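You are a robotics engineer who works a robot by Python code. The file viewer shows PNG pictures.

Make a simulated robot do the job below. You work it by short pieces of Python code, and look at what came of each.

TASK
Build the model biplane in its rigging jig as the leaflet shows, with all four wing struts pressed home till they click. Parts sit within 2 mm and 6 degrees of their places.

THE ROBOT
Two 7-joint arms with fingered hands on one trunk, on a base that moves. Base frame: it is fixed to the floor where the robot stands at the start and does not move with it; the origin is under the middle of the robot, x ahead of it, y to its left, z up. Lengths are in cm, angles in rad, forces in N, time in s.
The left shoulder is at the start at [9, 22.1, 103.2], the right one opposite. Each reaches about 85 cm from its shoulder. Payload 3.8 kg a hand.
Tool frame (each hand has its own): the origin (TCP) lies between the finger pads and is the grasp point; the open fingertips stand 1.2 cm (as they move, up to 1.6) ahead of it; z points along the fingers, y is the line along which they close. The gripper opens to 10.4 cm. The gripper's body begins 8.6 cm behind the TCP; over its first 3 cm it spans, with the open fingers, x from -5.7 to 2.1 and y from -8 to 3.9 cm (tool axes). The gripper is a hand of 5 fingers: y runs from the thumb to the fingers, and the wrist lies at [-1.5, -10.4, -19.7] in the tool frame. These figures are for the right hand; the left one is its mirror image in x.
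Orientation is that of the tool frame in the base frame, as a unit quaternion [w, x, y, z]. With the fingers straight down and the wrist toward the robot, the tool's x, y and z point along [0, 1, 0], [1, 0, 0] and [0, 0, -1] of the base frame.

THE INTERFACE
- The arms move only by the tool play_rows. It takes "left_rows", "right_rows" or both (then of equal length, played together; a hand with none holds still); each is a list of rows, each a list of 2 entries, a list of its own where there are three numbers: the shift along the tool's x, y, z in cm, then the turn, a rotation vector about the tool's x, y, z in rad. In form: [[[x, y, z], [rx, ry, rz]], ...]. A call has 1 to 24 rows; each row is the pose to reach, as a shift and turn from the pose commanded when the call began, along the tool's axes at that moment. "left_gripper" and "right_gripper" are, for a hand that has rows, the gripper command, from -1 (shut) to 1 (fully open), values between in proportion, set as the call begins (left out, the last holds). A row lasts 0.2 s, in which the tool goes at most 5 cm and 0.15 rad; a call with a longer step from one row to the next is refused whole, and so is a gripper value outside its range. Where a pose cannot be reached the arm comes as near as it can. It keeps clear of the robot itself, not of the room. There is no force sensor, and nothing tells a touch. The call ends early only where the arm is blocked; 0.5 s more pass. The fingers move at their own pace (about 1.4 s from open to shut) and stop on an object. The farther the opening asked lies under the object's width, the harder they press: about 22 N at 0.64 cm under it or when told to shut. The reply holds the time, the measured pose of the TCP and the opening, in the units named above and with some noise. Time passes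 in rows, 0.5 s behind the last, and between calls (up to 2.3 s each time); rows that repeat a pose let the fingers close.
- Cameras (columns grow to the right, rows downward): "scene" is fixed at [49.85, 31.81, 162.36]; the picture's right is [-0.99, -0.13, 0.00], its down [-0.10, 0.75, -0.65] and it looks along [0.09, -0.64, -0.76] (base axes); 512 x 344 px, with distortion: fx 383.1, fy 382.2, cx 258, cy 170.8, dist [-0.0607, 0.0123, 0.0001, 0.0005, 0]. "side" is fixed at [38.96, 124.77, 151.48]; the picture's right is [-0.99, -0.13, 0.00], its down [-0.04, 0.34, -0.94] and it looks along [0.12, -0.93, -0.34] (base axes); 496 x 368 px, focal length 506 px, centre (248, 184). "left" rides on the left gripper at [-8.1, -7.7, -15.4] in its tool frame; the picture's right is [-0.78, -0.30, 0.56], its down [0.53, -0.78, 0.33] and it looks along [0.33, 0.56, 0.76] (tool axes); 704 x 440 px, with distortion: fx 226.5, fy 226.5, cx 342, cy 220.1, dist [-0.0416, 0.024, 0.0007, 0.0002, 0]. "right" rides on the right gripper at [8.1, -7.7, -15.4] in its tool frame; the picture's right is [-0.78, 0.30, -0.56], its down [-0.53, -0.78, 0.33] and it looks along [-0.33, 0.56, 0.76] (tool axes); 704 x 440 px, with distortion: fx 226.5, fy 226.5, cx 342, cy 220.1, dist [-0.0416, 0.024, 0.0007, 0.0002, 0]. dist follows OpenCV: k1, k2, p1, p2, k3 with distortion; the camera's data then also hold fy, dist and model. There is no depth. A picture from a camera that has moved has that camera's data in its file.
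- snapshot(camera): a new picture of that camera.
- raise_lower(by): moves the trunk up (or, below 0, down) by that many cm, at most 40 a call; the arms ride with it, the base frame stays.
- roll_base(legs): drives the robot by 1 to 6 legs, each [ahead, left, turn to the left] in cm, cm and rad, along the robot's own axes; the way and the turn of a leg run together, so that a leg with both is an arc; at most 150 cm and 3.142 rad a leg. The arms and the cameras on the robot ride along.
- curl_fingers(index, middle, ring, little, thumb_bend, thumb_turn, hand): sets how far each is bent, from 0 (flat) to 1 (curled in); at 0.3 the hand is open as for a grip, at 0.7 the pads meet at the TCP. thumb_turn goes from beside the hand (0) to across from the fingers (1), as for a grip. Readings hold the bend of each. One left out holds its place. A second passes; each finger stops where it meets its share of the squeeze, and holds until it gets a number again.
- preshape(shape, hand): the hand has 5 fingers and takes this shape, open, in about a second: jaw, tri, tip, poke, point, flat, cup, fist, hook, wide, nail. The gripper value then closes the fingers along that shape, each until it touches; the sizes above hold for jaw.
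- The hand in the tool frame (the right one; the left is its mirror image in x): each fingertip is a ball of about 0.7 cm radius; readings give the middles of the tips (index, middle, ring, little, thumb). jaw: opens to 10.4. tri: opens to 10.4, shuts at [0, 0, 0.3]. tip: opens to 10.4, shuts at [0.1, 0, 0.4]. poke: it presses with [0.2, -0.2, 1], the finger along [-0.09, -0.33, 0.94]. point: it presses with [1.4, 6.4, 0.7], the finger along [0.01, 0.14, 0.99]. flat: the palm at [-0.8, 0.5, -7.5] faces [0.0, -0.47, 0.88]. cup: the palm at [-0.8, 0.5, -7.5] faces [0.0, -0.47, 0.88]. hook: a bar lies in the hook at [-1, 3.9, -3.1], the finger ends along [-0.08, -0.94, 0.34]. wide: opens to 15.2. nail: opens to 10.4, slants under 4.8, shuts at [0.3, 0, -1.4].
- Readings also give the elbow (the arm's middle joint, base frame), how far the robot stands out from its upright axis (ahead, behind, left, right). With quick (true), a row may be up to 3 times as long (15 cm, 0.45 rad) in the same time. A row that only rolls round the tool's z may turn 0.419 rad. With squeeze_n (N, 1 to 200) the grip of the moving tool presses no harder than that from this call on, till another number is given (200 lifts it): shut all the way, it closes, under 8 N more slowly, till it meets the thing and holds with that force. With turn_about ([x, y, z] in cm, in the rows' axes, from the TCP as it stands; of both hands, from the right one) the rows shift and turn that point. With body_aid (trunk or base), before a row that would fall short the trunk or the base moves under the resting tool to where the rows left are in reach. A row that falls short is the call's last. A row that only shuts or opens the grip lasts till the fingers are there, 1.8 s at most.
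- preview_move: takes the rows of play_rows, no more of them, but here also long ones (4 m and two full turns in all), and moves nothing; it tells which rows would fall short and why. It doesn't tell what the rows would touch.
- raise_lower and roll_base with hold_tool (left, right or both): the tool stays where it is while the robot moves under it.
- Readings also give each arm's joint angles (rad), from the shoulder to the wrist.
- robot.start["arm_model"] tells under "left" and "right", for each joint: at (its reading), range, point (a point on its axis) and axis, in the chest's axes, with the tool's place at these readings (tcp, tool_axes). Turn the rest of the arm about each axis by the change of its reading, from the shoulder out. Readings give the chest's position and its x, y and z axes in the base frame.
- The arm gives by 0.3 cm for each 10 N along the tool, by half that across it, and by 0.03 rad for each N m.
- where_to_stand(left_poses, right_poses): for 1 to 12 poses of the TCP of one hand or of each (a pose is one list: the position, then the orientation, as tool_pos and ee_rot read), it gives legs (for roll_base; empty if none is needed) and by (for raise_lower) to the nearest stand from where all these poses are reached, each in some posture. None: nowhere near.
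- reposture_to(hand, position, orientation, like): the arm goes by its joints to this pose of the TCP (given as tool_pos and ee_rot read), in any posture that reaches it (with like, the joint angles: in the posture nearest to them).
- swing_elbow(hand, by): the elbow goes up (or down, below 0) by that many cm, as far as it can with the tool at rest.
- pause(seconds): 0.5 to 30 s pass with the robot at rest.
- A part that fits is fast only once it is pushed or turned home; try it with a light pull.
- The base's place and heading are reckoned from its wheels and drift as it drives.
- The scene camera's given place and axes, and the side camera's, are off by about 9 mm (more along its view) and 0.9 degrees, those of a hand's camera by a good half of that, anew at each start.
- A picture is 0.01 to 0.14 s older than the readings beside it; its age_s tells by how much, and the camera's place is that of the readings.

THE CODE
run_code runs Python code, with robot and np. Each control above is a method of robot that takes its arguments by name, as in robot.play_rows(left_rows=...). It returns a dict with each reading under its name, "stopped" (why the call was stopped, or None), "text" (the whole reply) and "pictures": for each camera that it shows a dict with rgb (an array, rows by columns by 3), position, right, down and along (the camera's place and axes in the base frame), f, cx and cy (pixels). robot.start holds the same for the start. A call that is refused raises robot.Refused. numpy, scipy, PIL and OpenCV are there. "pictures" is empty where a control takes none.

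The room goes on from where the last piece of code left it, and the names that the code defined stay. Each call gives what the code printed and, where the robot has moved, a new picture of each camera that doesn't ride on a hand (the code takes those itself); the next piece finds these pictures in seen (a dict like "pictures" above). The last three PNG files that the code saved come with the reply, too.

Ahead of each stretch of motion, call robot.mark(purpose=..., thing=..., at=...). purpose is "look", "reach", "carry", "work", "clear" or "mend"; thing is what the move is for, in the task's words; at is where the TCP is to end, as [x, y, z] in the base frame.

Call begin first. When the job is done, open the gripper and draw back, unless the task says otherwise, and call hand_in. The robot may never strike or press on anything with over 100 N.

Request:
begin()

```text
The code runs in /workdir/runs/start0.
clock: 0.0
left_tool_pos: [49.84, -4.52, 109.88]
left_ee_rot: [0.0, 0.707, 0.707, 0.0]
left_grip_width: 10.39
left_shape: jaw
left_bend: [0.3, 0.3, 0.3, 0.3, 0.3, 0.97]
left_fingertips: [[-0.61, 5.8, 0.26], [1.08, 5.83, 0.33], [2.85, 5.93, 0.02], [4.34, 5.66, -1.9], [-0.04, -5.92, 0.19]]
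left_joint angles: [2.101, 0.168, -1.037, 1.604, 1.147, -2.011, 1.23]
left_elbow: [36.98, 24.53, 111.91]
right_tool_pos: [34.26, -45.13, 106.0]
right_ee_rot: [0.0, 0.707, 0.707, 0.0]
right_grip_width: 10.37
right_shape: jaw
right_bend: [0.3, 0.3, 0.3, 0.3, 0.3, 0.97]
right_fingertips: [[0.64, 5.85, 0.34], [-1.1, 5.94, 0.41], [-2.74, 5.87, -0.08], [-4.27, 5.74, -1.88], [-0.09, -5.94, 0.13]]
right_joint angles: [1.365, 2.358, -0.616, 2.084, 2.19, -1.223, -0.012]
right_elbow: [-6.87, -43.94, 114.47]
trunk travel left (down, up): [-12.5, 33.1]
robot x, y, heading: [-0.07, 0.15, -0.0]
stands out: [57.4, 31.6, 31.4, 51.5]
chest position: [5.21, -0.08, 104.27]
chest axes: [[0.9593, 0.0, -0.2825], [0.0, 1.0, 0.0001], [0.2825, -0.0001, 0.9593]]
at 0 s; pictures: scene, side
```

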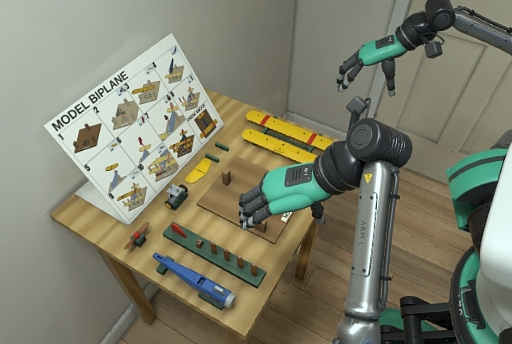

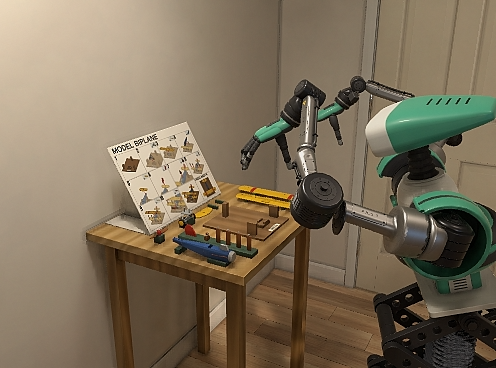

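```python
from PIL import Image
import cv2, json
print(robot.start.keys())
print({k:v for k,v in robot.start.items() if k not in ('pictures','text')})
P={}
for c in ['scene','side','left','right']:
    r=robot.snapshot(camera=c)
    P[c]=r['pictures'][c]
    print(c,{k:v for k,v in P[c].items() if k!='rgb'})
def save(im,name,s=1,box=None):
    if isinstance(im,dict): im=im['rgb']
    if box is not None: im=im[box[1]:box[3],box[0]:box[2]]
    im=cv2.resize(np.ascontiguousarray(im).astype(np.uint8),None,fx=s,fy=s,interpolation=cv2.INTER_CUBIC)
    Image.fromarray(im).save(name)
save(P['left'],'l.png',2);save(P['right'],'r.png',2);save(P['scene'],'s.png',4,(30,20,350,344))
```

```text
dict_keys(['stopped', 'text', 'clock', 'left_tool_pos', 'left_ee_rot', 'left_grip_width', 'left_shape', 'left_bend', 'left_fingertips', 'left_joint angles', 'left_elbow', 'right_tool_pos', 'right_ee_rot', 'right_grip_width', 'right_shape', 'right_bend', 'right_fingertips', 'right_joint angles', 'right_elbow', 'trunk travel left (down, up)', 'robot x, y, heading', 'stands out', 'chest position', 'chest axes', 'pictures', 'arm_model'])
{'stopped': None, 'clock': 0.0, 'left_tool_pos': [49.84, -4.52, 109.88], 'left_ee_rot': [0.0, 0.707, 0.707, 0.0], 'left_grip_width': 10.39, 'left_shape': 'jaw', 'left_bend': [0.3, 0.3, 0.3, 0.3, 0.3, 0.97], 'left_fingertips': [[-0.61, 5.8, 0.26], [1.08, 5.83, 0.33], [2.85, 5.93, 0.02], [4.34, 5.66, -1.9], [-0.04, -5.92, 0.19]], 'left_joint angles': [2.101, 0.168, -1.037, 1.604, 1.147, -2.011, 1.23], 'left_elbow': [36.98, 24.53, 111.91], 'right_tool_pos': [34.26, -45.13, 106.0], 'right_ee_rot': [0.0, 0.707, 0.707, 0.0], 'right_grip_width': 10.37, 'right_shape': 'jaw', 'right_bend': [0.3, 0.3, 0.3, 0.3, 0.3, 0.97], 'right_fingertips': [[0.64, 5.85, 0.34], [-1.1, 5.94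, 0.41], [-2.74, 5.87, -0.08], [-4.27, 5.74, -1.88], [-0.09, -5.94, 0.13]], 'right_joint angles': [1.365, 2.358, -0.616, 2.084, 2.19, -1.223, -0.012], 'right_elbow': [-6.87, -43.94, 114.47], 'trunk travel left (down, up)': [-12.5, 33.1], 'robot x, y, heading': [-0.07, 0.15, -0.0], 'stands out': [57.4, 31.6, 31.4, 51.5], 'chest position': [5.21, -0.08, 104.27], 'chest axes': [[0.9593, 0.0, -0.2825], [0.0, 1.0, 0.0001], [0.2825, -0.0001, 0.9593]], 'arm_model': {'left': {'at': [2.10068, 0.16755, -1.03603, 1.60326, 1.14703, -2.0101, 1.23098], 'range': [[-1.15192, 2.96706], [-0.40143, 2.56563], [-2.56563, 2.56563], [0.03491, 2.51327], [-2.86234, 2.86234], [-2.00713, 2.00713], [-3.00197, 3.00197]], 'point': [[3.97, 15.22, 0.02], [3.97, 22.12, 0.02], [11.42, 23.58, 4.38], [28.41, 24.48, 16.09], [29.22, 15.94, 22.82], [25.62, -3.09, 33.88], [30.04, -3.09, 30.6]], 'axis': [[0.0, -1.0, 0.0001], [-0.5056, 0.0001, 0.8628], [-0.8507, -0.1668, -0.4985], [0.5083, -0.5026, -0.6993], [0.1615, 0.8532, -0.4959], [-0.5621, -0.3335, -0.7568], [-0.8028, 0.0, 0.5962]], 'slides': [False, False, False, False, False, False, False], 'tcp': [41.21, -4.59, 17.9], 'tool_axes': [[0.0, 1.0, -0.0001], [0.9593, 0.0001, 0.2824], [0.2824, -0.0001, -0.9593]]}, 'right': {'at': [1.36555, 2.35794, -0.6168, 2.08375, 2.19091, -1.22417, -0.01134], 'range': [[-1.15192, 2.96706], [-0.40143, 2.56563], [-2.56563, 2.56563], [0.03491, 2.51327], [-2.86234, 2.86234], [-2.00713, 2.00713], [-3.00197, 3.00197]], 'point': [[3.97, -15.2, 0.02], [3.97, -22.1, 0.02], [-2.11, -28.28, 1.29], [-14.61, -43.92, 6.35], [-6.83, -46.45, 13.56], [11.75, -46.68, 25.89], [16.17, -46.68, 22.61]], 'axis': [[0.0, -1.0, 0.0001], [-0.2036, -0.0001, -0.979], [-0.6936, -0.7058, 0.1443], [-0.4459, 0.5779, 0.6835], [0.8334, -0.0106, 0.5526], [-0.0067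, -0.9999, -0.0092], [0.8029, 0.0001, -0.5961]], 'slides': [False, False, False, False, False, False, False], 'tcp': [27.34, -45.18, 9.92], 'tool_axes': [[-0.0001, 1.0, 0.0], [0.9593, 0.0001, 0.2825], [0.2825, 0.0, -0.9593]]}}}
scene {'position': array([ 49.85,  31.81, 162.36]), 'right': array([-0.991, -0.134,  0.   ]), 'down': array([-0.102 ,  0.7541, -0.6488]), 'along': array([ 0.0869, -0.643 , -0.7609]), 'f': 383.1, 'cx': 258.0, 'cy': 170.8, 'fy': 382.2, 'dist': array([-0.0607,  0.0123,  0.0001,  0.0005,  0.    ]), 'model': 'radial', 'age_s': 0.117}
side {'position': array([ 38.96, 124.77, 151.48]), 'right': array([-0.9912, -0.1322,  0.    ]), 'down': array([-0.0448,  0.3358, -0.9409]), 'along': array([ 0.1244, -0.9326, -0.3387]), 'f': 505.5, 'cx': 248.0, 'cy': 184.0, 'age_s': 0.106}
left {'position': array([ 42.16, -12.82, 125.31]), 'right': array([-0.2959, -0.7763, -0.5565]), 'down': array([-0.7769,  0.5346, -0.3327]), 'along': array([ 0.5558,  0.3339, -0.7613]), 'f': 226.5, 'cx': 342.0, 'cy': 220.1, 'fy': 226.5, 'dist': array([-0.0416,  0.024 ,  0.0007,  0.0002,  0.    ]), 'model': 'radial', 'age_s': 0.032}
right {'position': array([ 26.62, -37.03, 121.44]), 'right': array([ 0.2967, -0.7754,  0.5573]), 'down': array([-0.7769, -0.5354, -0.3314]), 'along': array([ 0.5554, -0.3346, -0.7613]), 'f': 226.5, 'cx': 342.0, 'cy': 220.1, 'fy': 226.5, 'dist': array([-0.0416,  0.024 ,  0.0007,  0.0002,  0.    ]), 'model': 'radial', 'age_s': 0.021}
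at 0 s; pictures: l.png, r.png, s.png
```

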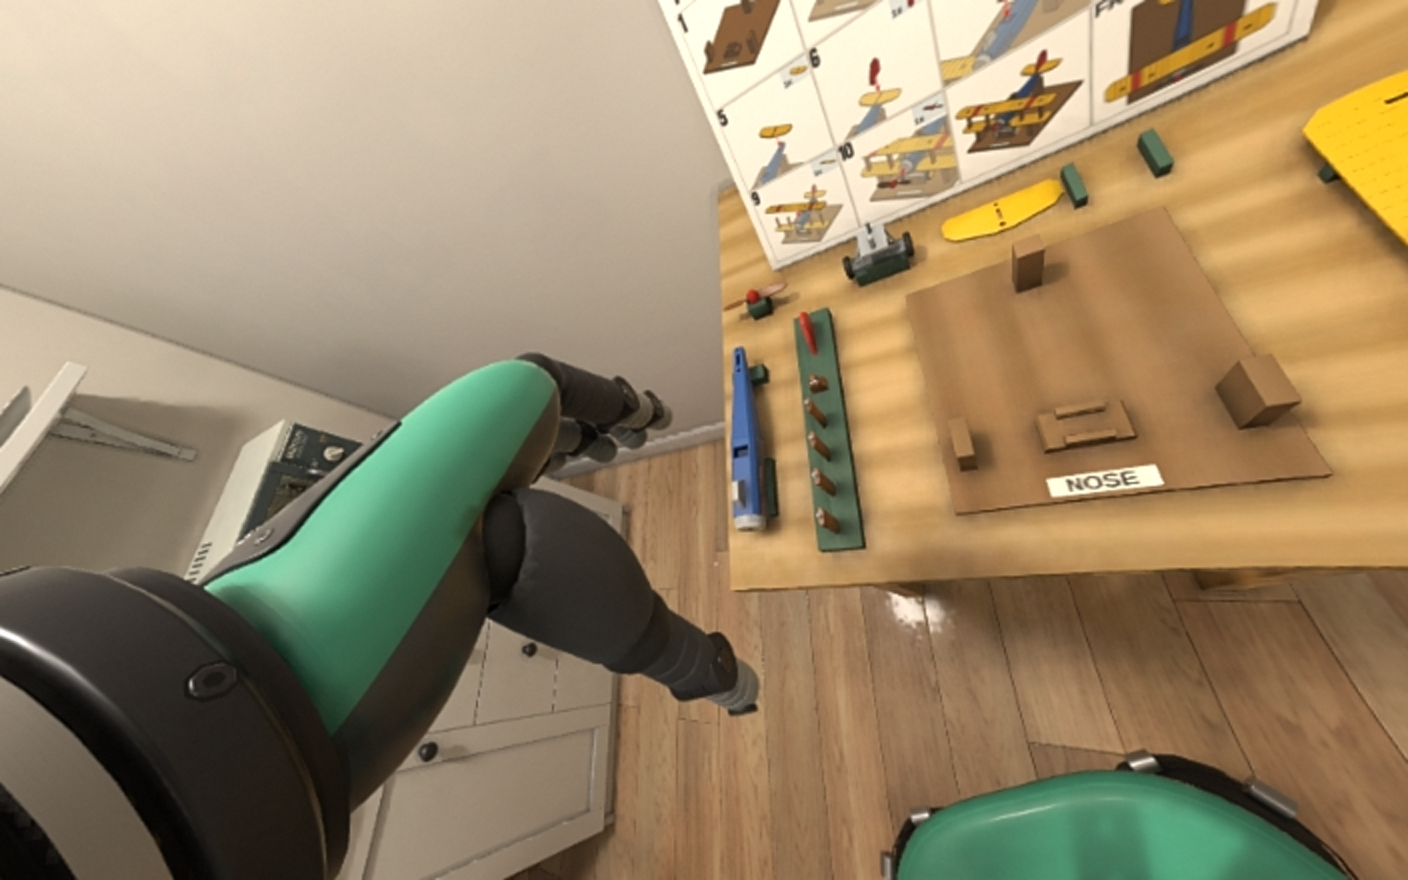

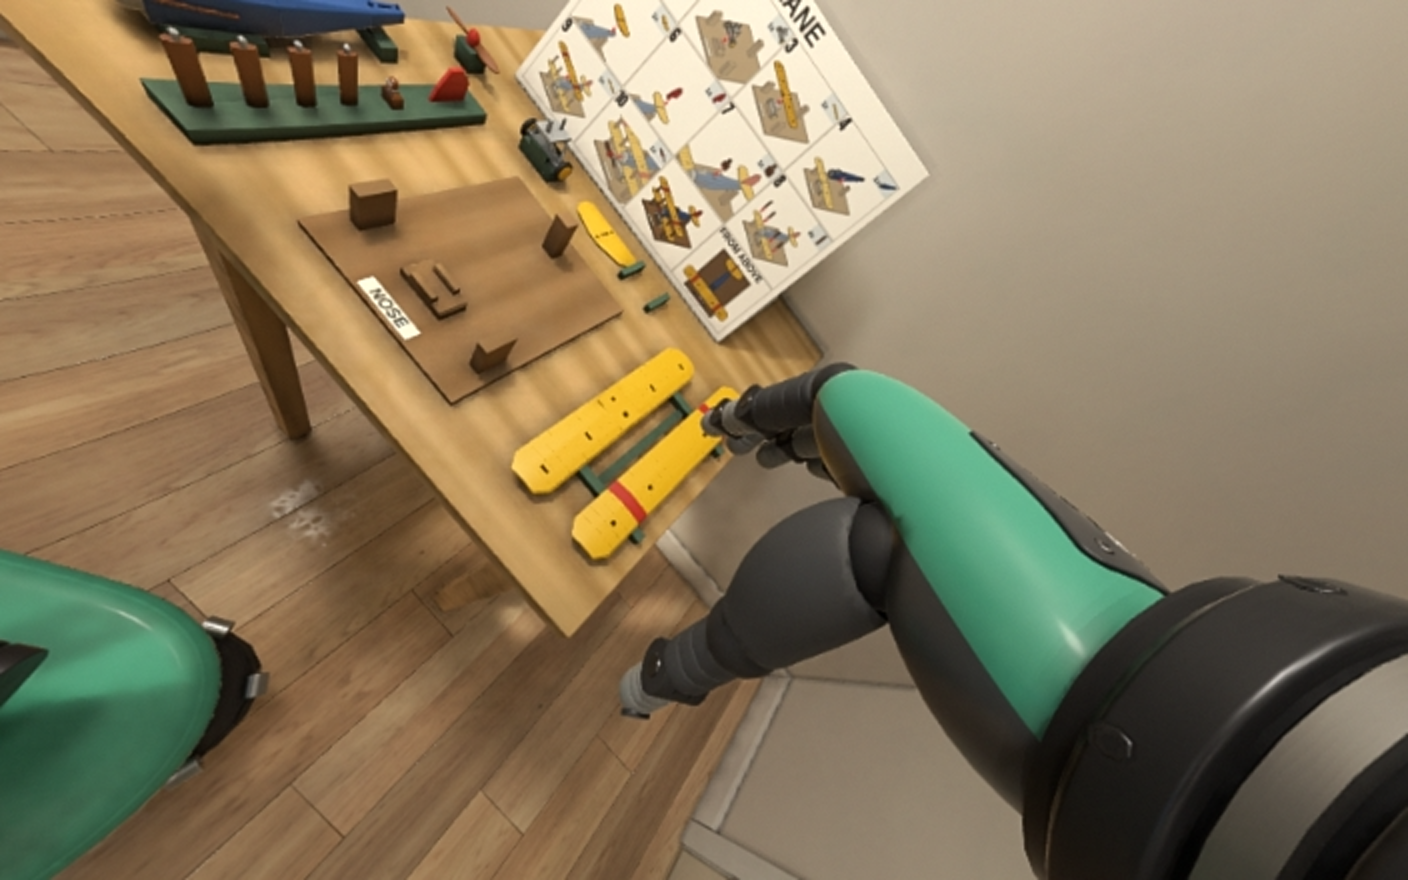

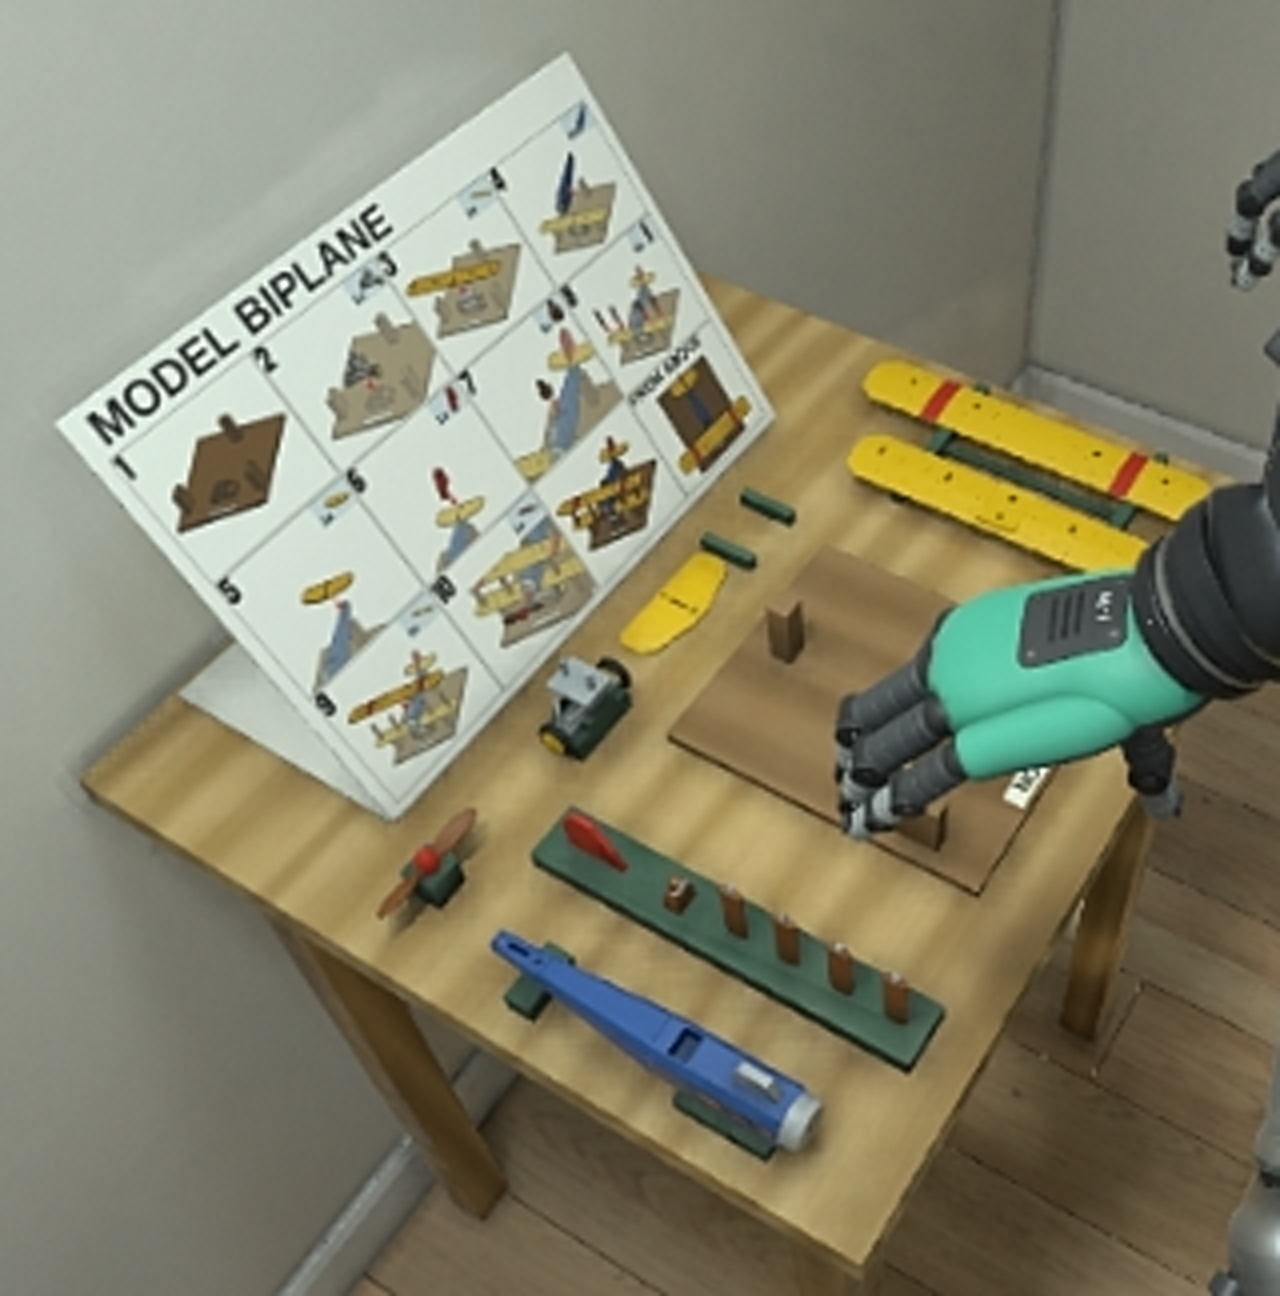

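```python
from scipy.spatial.transform import Rotation as Rot
from scipy.optimize import least_squares
np.set_printoptions(precision=3,suppress=True,linewidth=150)
def snap(c,n=4):
    ps=[robot.snapshot(camera=c) for i in range(n)]
    p=dict(ps[0]['pictures'][c])
    p['rgb']=np.mean([q['pictures'][c]['rgb'].astype(float) for q in ps],0)
    for k in ['position','right','down','along']:
        p[k]=np.mean([np.array(q['pictures'][c][k],float) for q in ps],0)
    p['cam']=c
    for h in ['left','right']:
        p[h+'_pos']=np.mean([q[h+'_tool_pos'] for q in ps],0) if h+'_tool_pos' in ps[0] else None
        p[h+'_q']=np.mean([q[h+'_ee_rot'] for q in ps],0) if h+'_ee_rot' in ps[0] else None
    return p
def KD(p):
    return np.array([[p['f'],0,p['cx']],[0,p.get('fy',p['f']),p['cy']],[0,0,1.]]), np.array(p.get('dist',np.zeros(5)),float)
def Rc(p):
    R=np.array([p['right'],p['down'],p['along']],float)
    u,s,v=np.linalg.svd(R); return u@v
def proj(p,X):
    X=np.atleast_2d(np.array(X,float)); K,D=KD(p)
    Y=(X-p['position'])@Rc(p).T
    x=Y[:,0]/Y[:,2]; y=Y[:,1]/Y[:,2]; r2=x*x+y*y
    f=1+D[0]*r2+D[1]*r2*r2+D[4]*r2**3
    xd=x*f+2*D[2]*x*y+D[3]*(r2+2*x*x); yd=y*f+D[2]*(r2+2*y*y)+2*D[3]*x*y
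    return np.c_[K[0,0]*xd+K[0,2],K[1,1]*yd+K[1,2]]
def ray(p,uv):
    K,D=KD(p)
    n=cv2.undistortPointsIter(np.array(uv,float).reshape(-1,1,2),K,D,None,None,(3,100,1e-10)).reshape(-1,2)
    d=np.c_[n,np.ones(len(n))]@Rc(p)
    return d/np.linalg.norm(d,axis=1,keepdims=True)
def onz(p,uv,z):
    d=ray(p,uv); t=(z-p['position'][2])/d[:,2]
    return p['position']+d*t[:,None]
def tri(obs):
    A=np.zeros((3,3));b=np.zeros(3)
    for p,uv in obs:
        d=ray(p,uv)[0]; M=np.eye(3)-np.outer(d,d); A+=M;b+=M@p['position']
    X=np.linalg.solve(A,b)
    return X,[np.round(proj(p,X)[0]-uv,1) for p,uv in obs]
for c in ['scene','side','left','right']:
    P[c]=snap(c,8)
print(P['left']['left_pos'],P['left']['left_q'])
def crop(p,box,s,name=None,grid=10,pts=None):
    im=p['rgb'] if isinstance(p,dict) else p
    x0,y0,x1,y1=[int(v) for v in box]
    M=np.array([[1/s,0,x0+0.5/s-0.5],[0,1/s,y0+0.5/s-0.5]])
    o=cv2.warpAffine(im.astype(np.float32),M,(int((x1-x0)*s),int((y1-y0)*s)),flags=cv2.INTER_CUBIC|cv2.WARP_INVERSE_MAP)
    o=np.ascontiguousarray(np.clip(o,0,255).astype(np.uint8))
    if grid:
        for x in range((x0//grid+1)*grid,x1,grid):
            X=int((x-x0+0.5)*s); cv2.line(o,(X,0),(X,8),(0,255,255),1); cv2.putText(o,str(x),(X-12,20),0,0.4,(0,255,255),1)
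            for y in range((y0//grid+1)*grid,y1,grid):
                Y=int((y-y0+0.5)*s); cv2.circle(o,(X,Y),1,(0,255,255),-1)
        for y in range((y0//grid+1)*grid,y1,grid):
            Y=int((y-y0+0.5)*s); cv2.line(o,(0,Y),(8,Y),(0,255,255),1); cv2.putText(o,str(y),(10,Y+4),0,0.4,(0,255,255),1)
    if pts is not None:
        for u in pts: cv2.circle(o,(int((u[0]-x0+0.5)*s),int((u[1]-y0+0.5)*s)),3,(255,0,255),1)
    if name: Image.fromarray(o).save(name)
    return o
def quad(p,c,W=1400,H=1000):
    M=cv2.getPerspectiveTransform(np.float32([[0,0],[W,0],[W,H],[0,H]]),np.float32(c))
    return np.clip(cv2.warpPerspective(p['rgb'].astype(np.float32),M,(W,H),flags=cv2.INTER_LANCZOS4|cv2.WARP_INVERSE_MAP),0,255).astype(np.uint8)
Image.fromarray(quad(P['scene'],[[43.5,125.5],[171.5,32.5],[224,123],[128,225]])).save('a.png')
crop(P['side'],(80,110,320,300),6,'b.png',20)
crop(P['left'],(330,0,704,300),4,'c.png',20)
```

```text
None None
at 0 s; pictures: a.png, b.png, c.png
```

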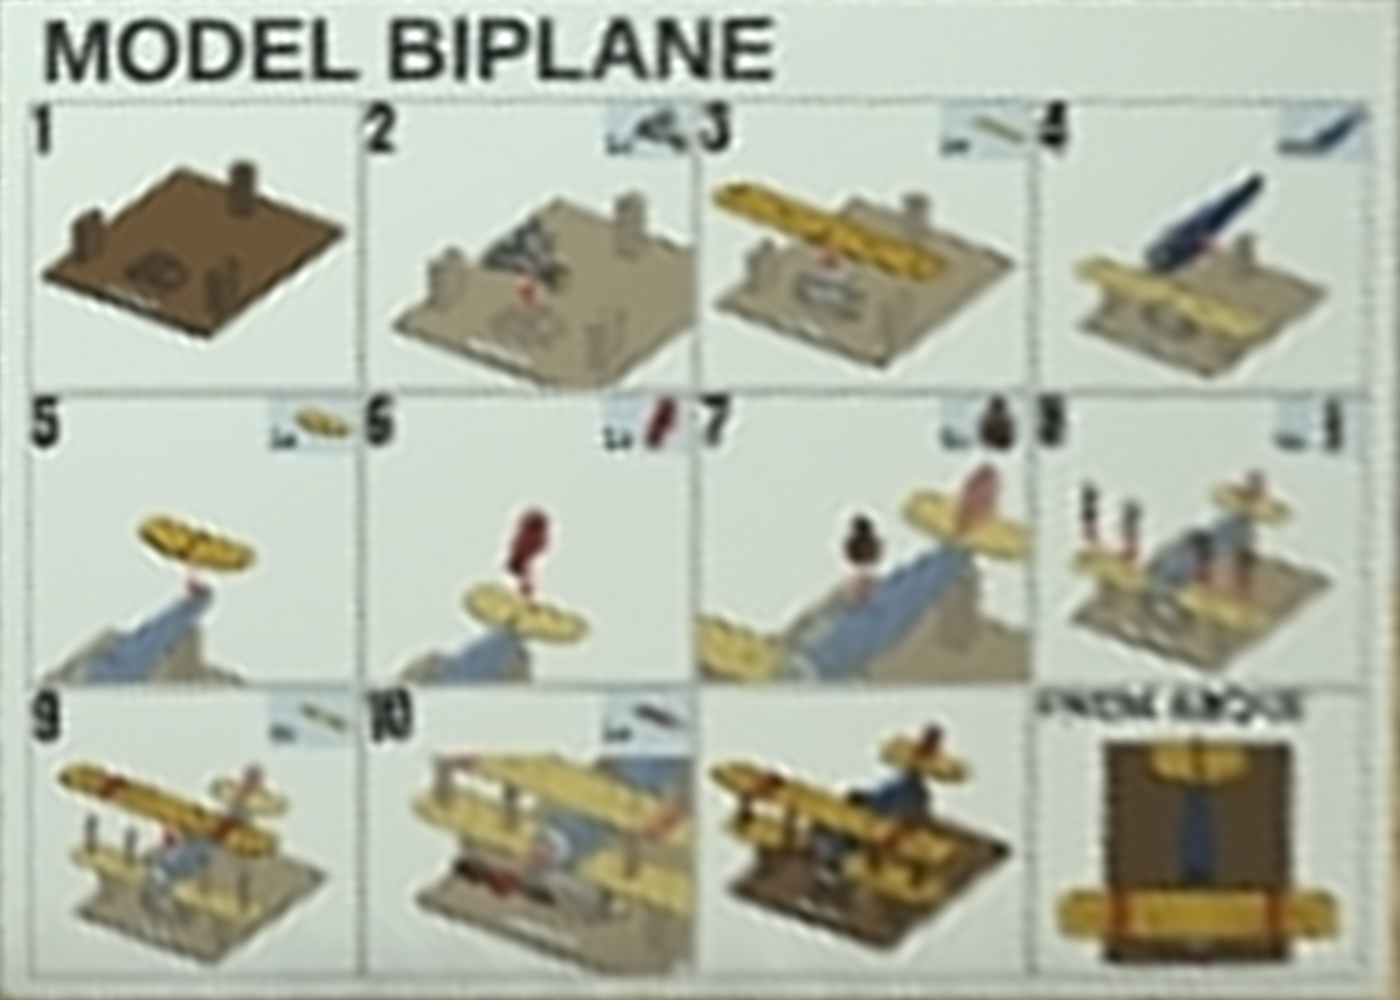

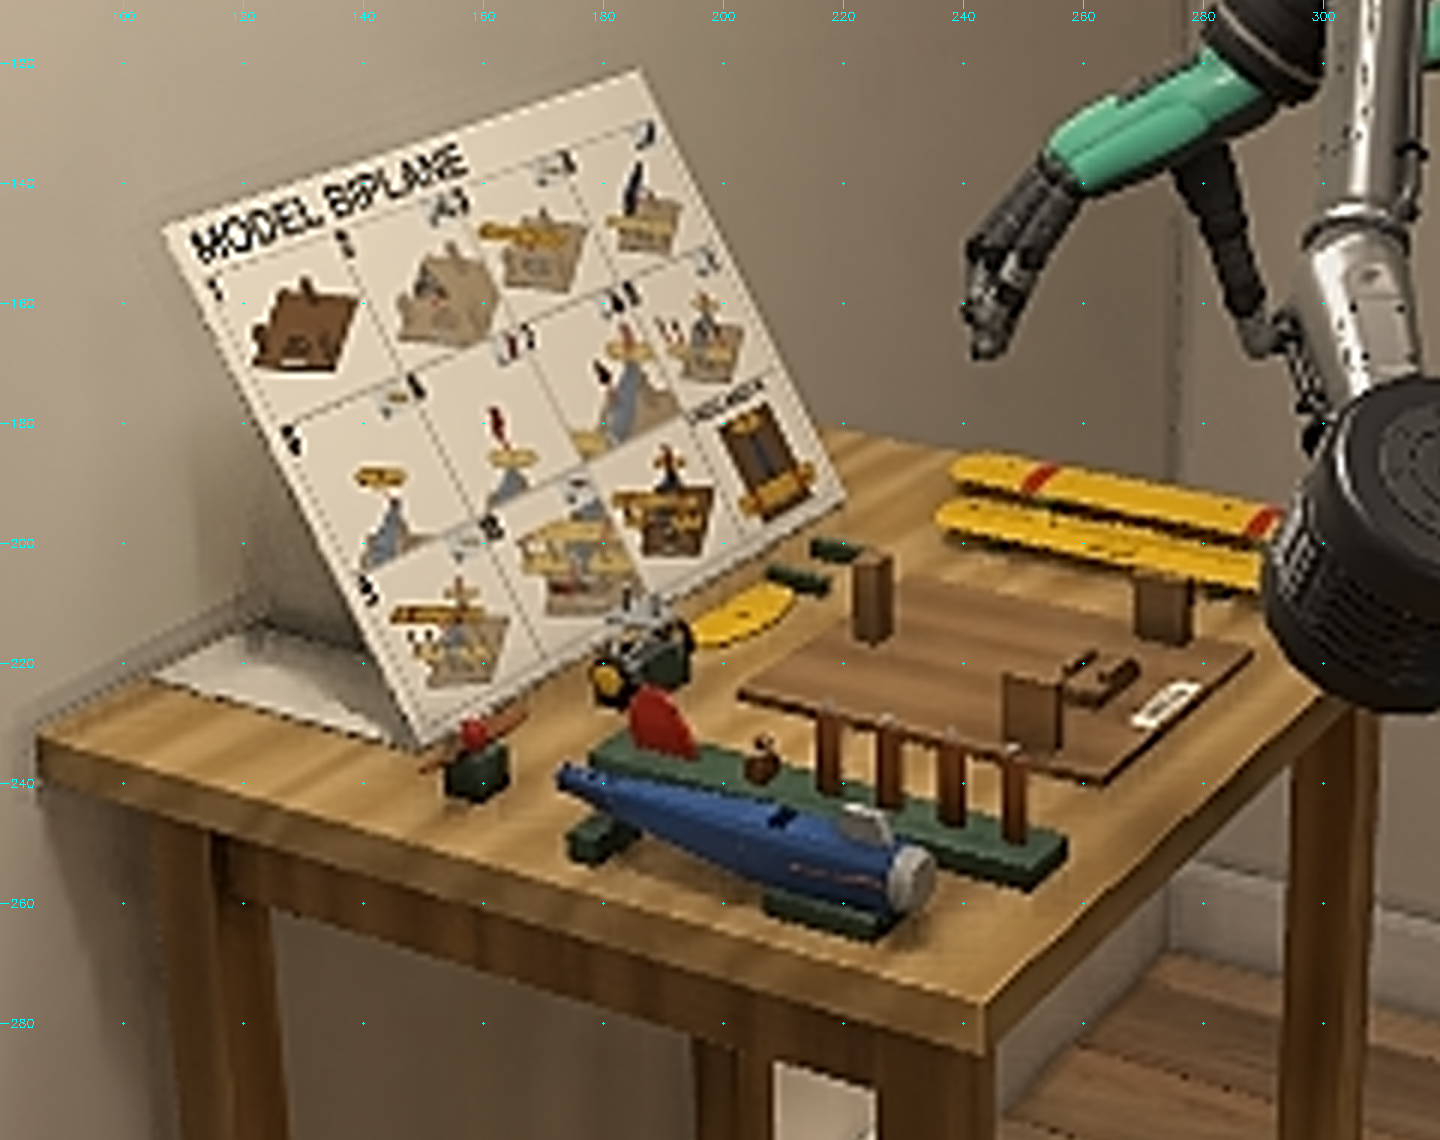

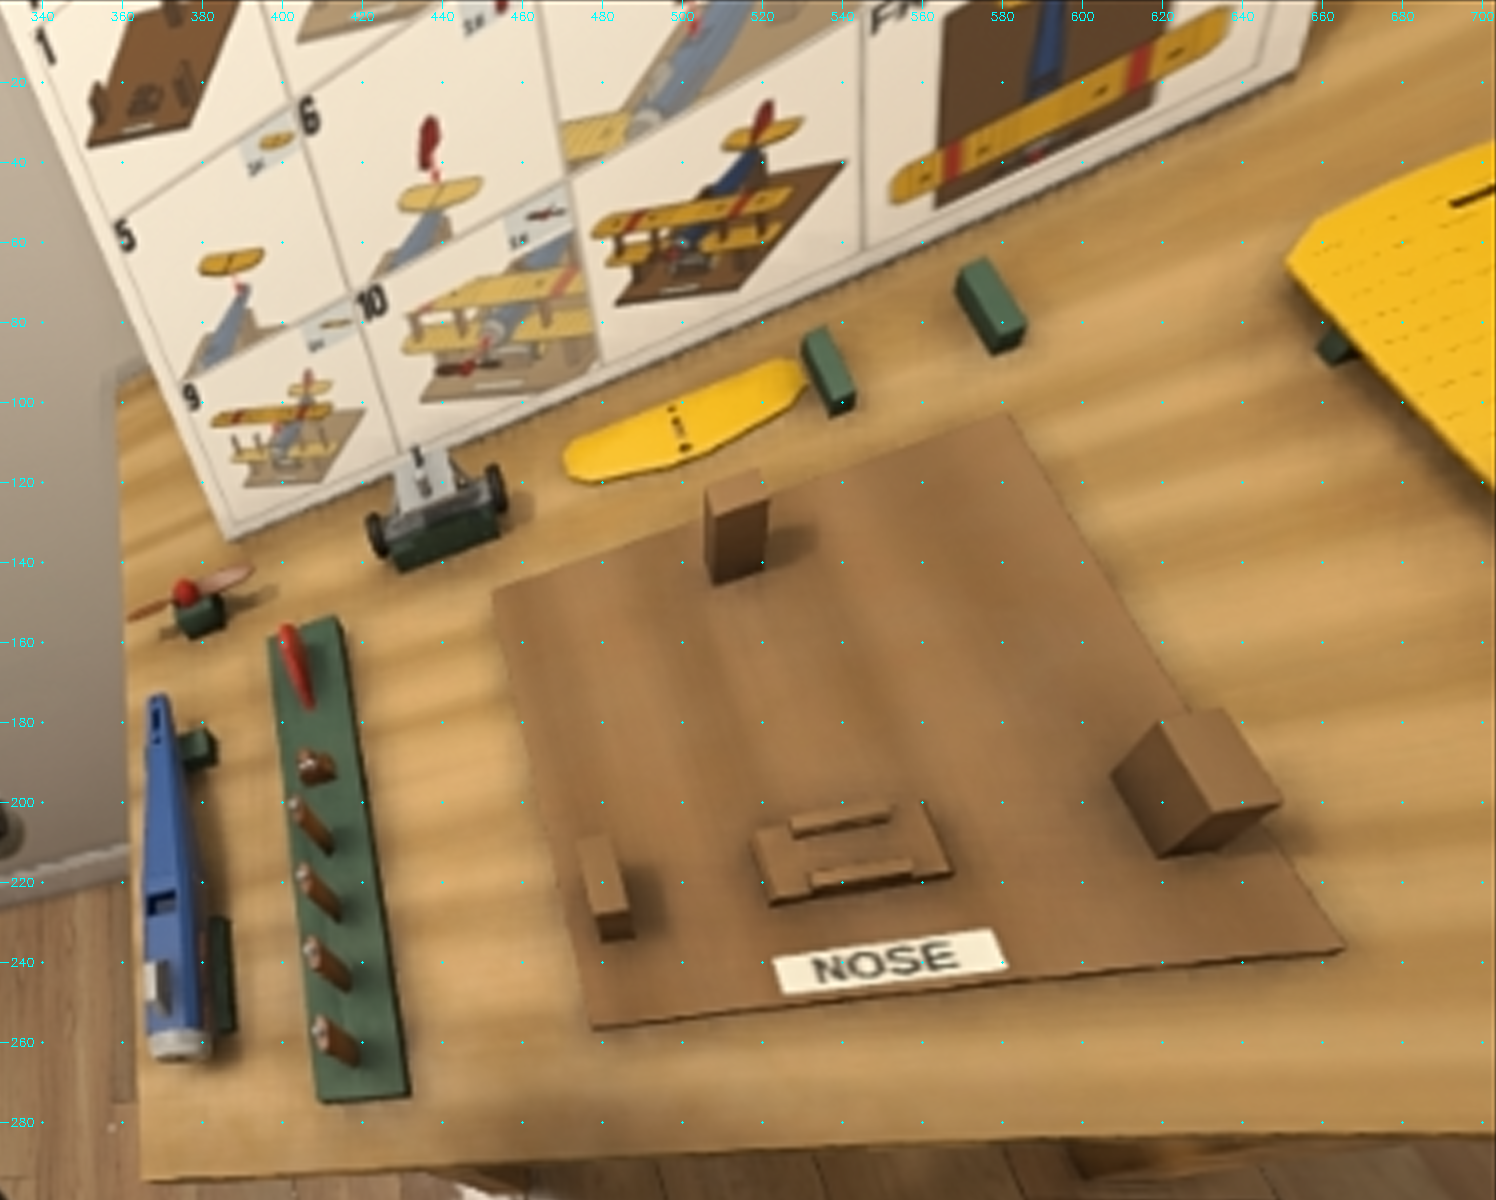

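```python
print(robot.snapshot(camera='left').keys())
crop(P['right'],(40,0,380,330),4.2,'a.png',20)
crop(P['scene'],(100,90,350,344),5.5,'b.png',10)
crop(P['right'],(240,0,480,180),6,'c.png',20)
```

```text
dict_keys(['stopped', 'text', 'taken', 'pictures'])
at 0 s; pictures: a.png, b.png, c.png
```

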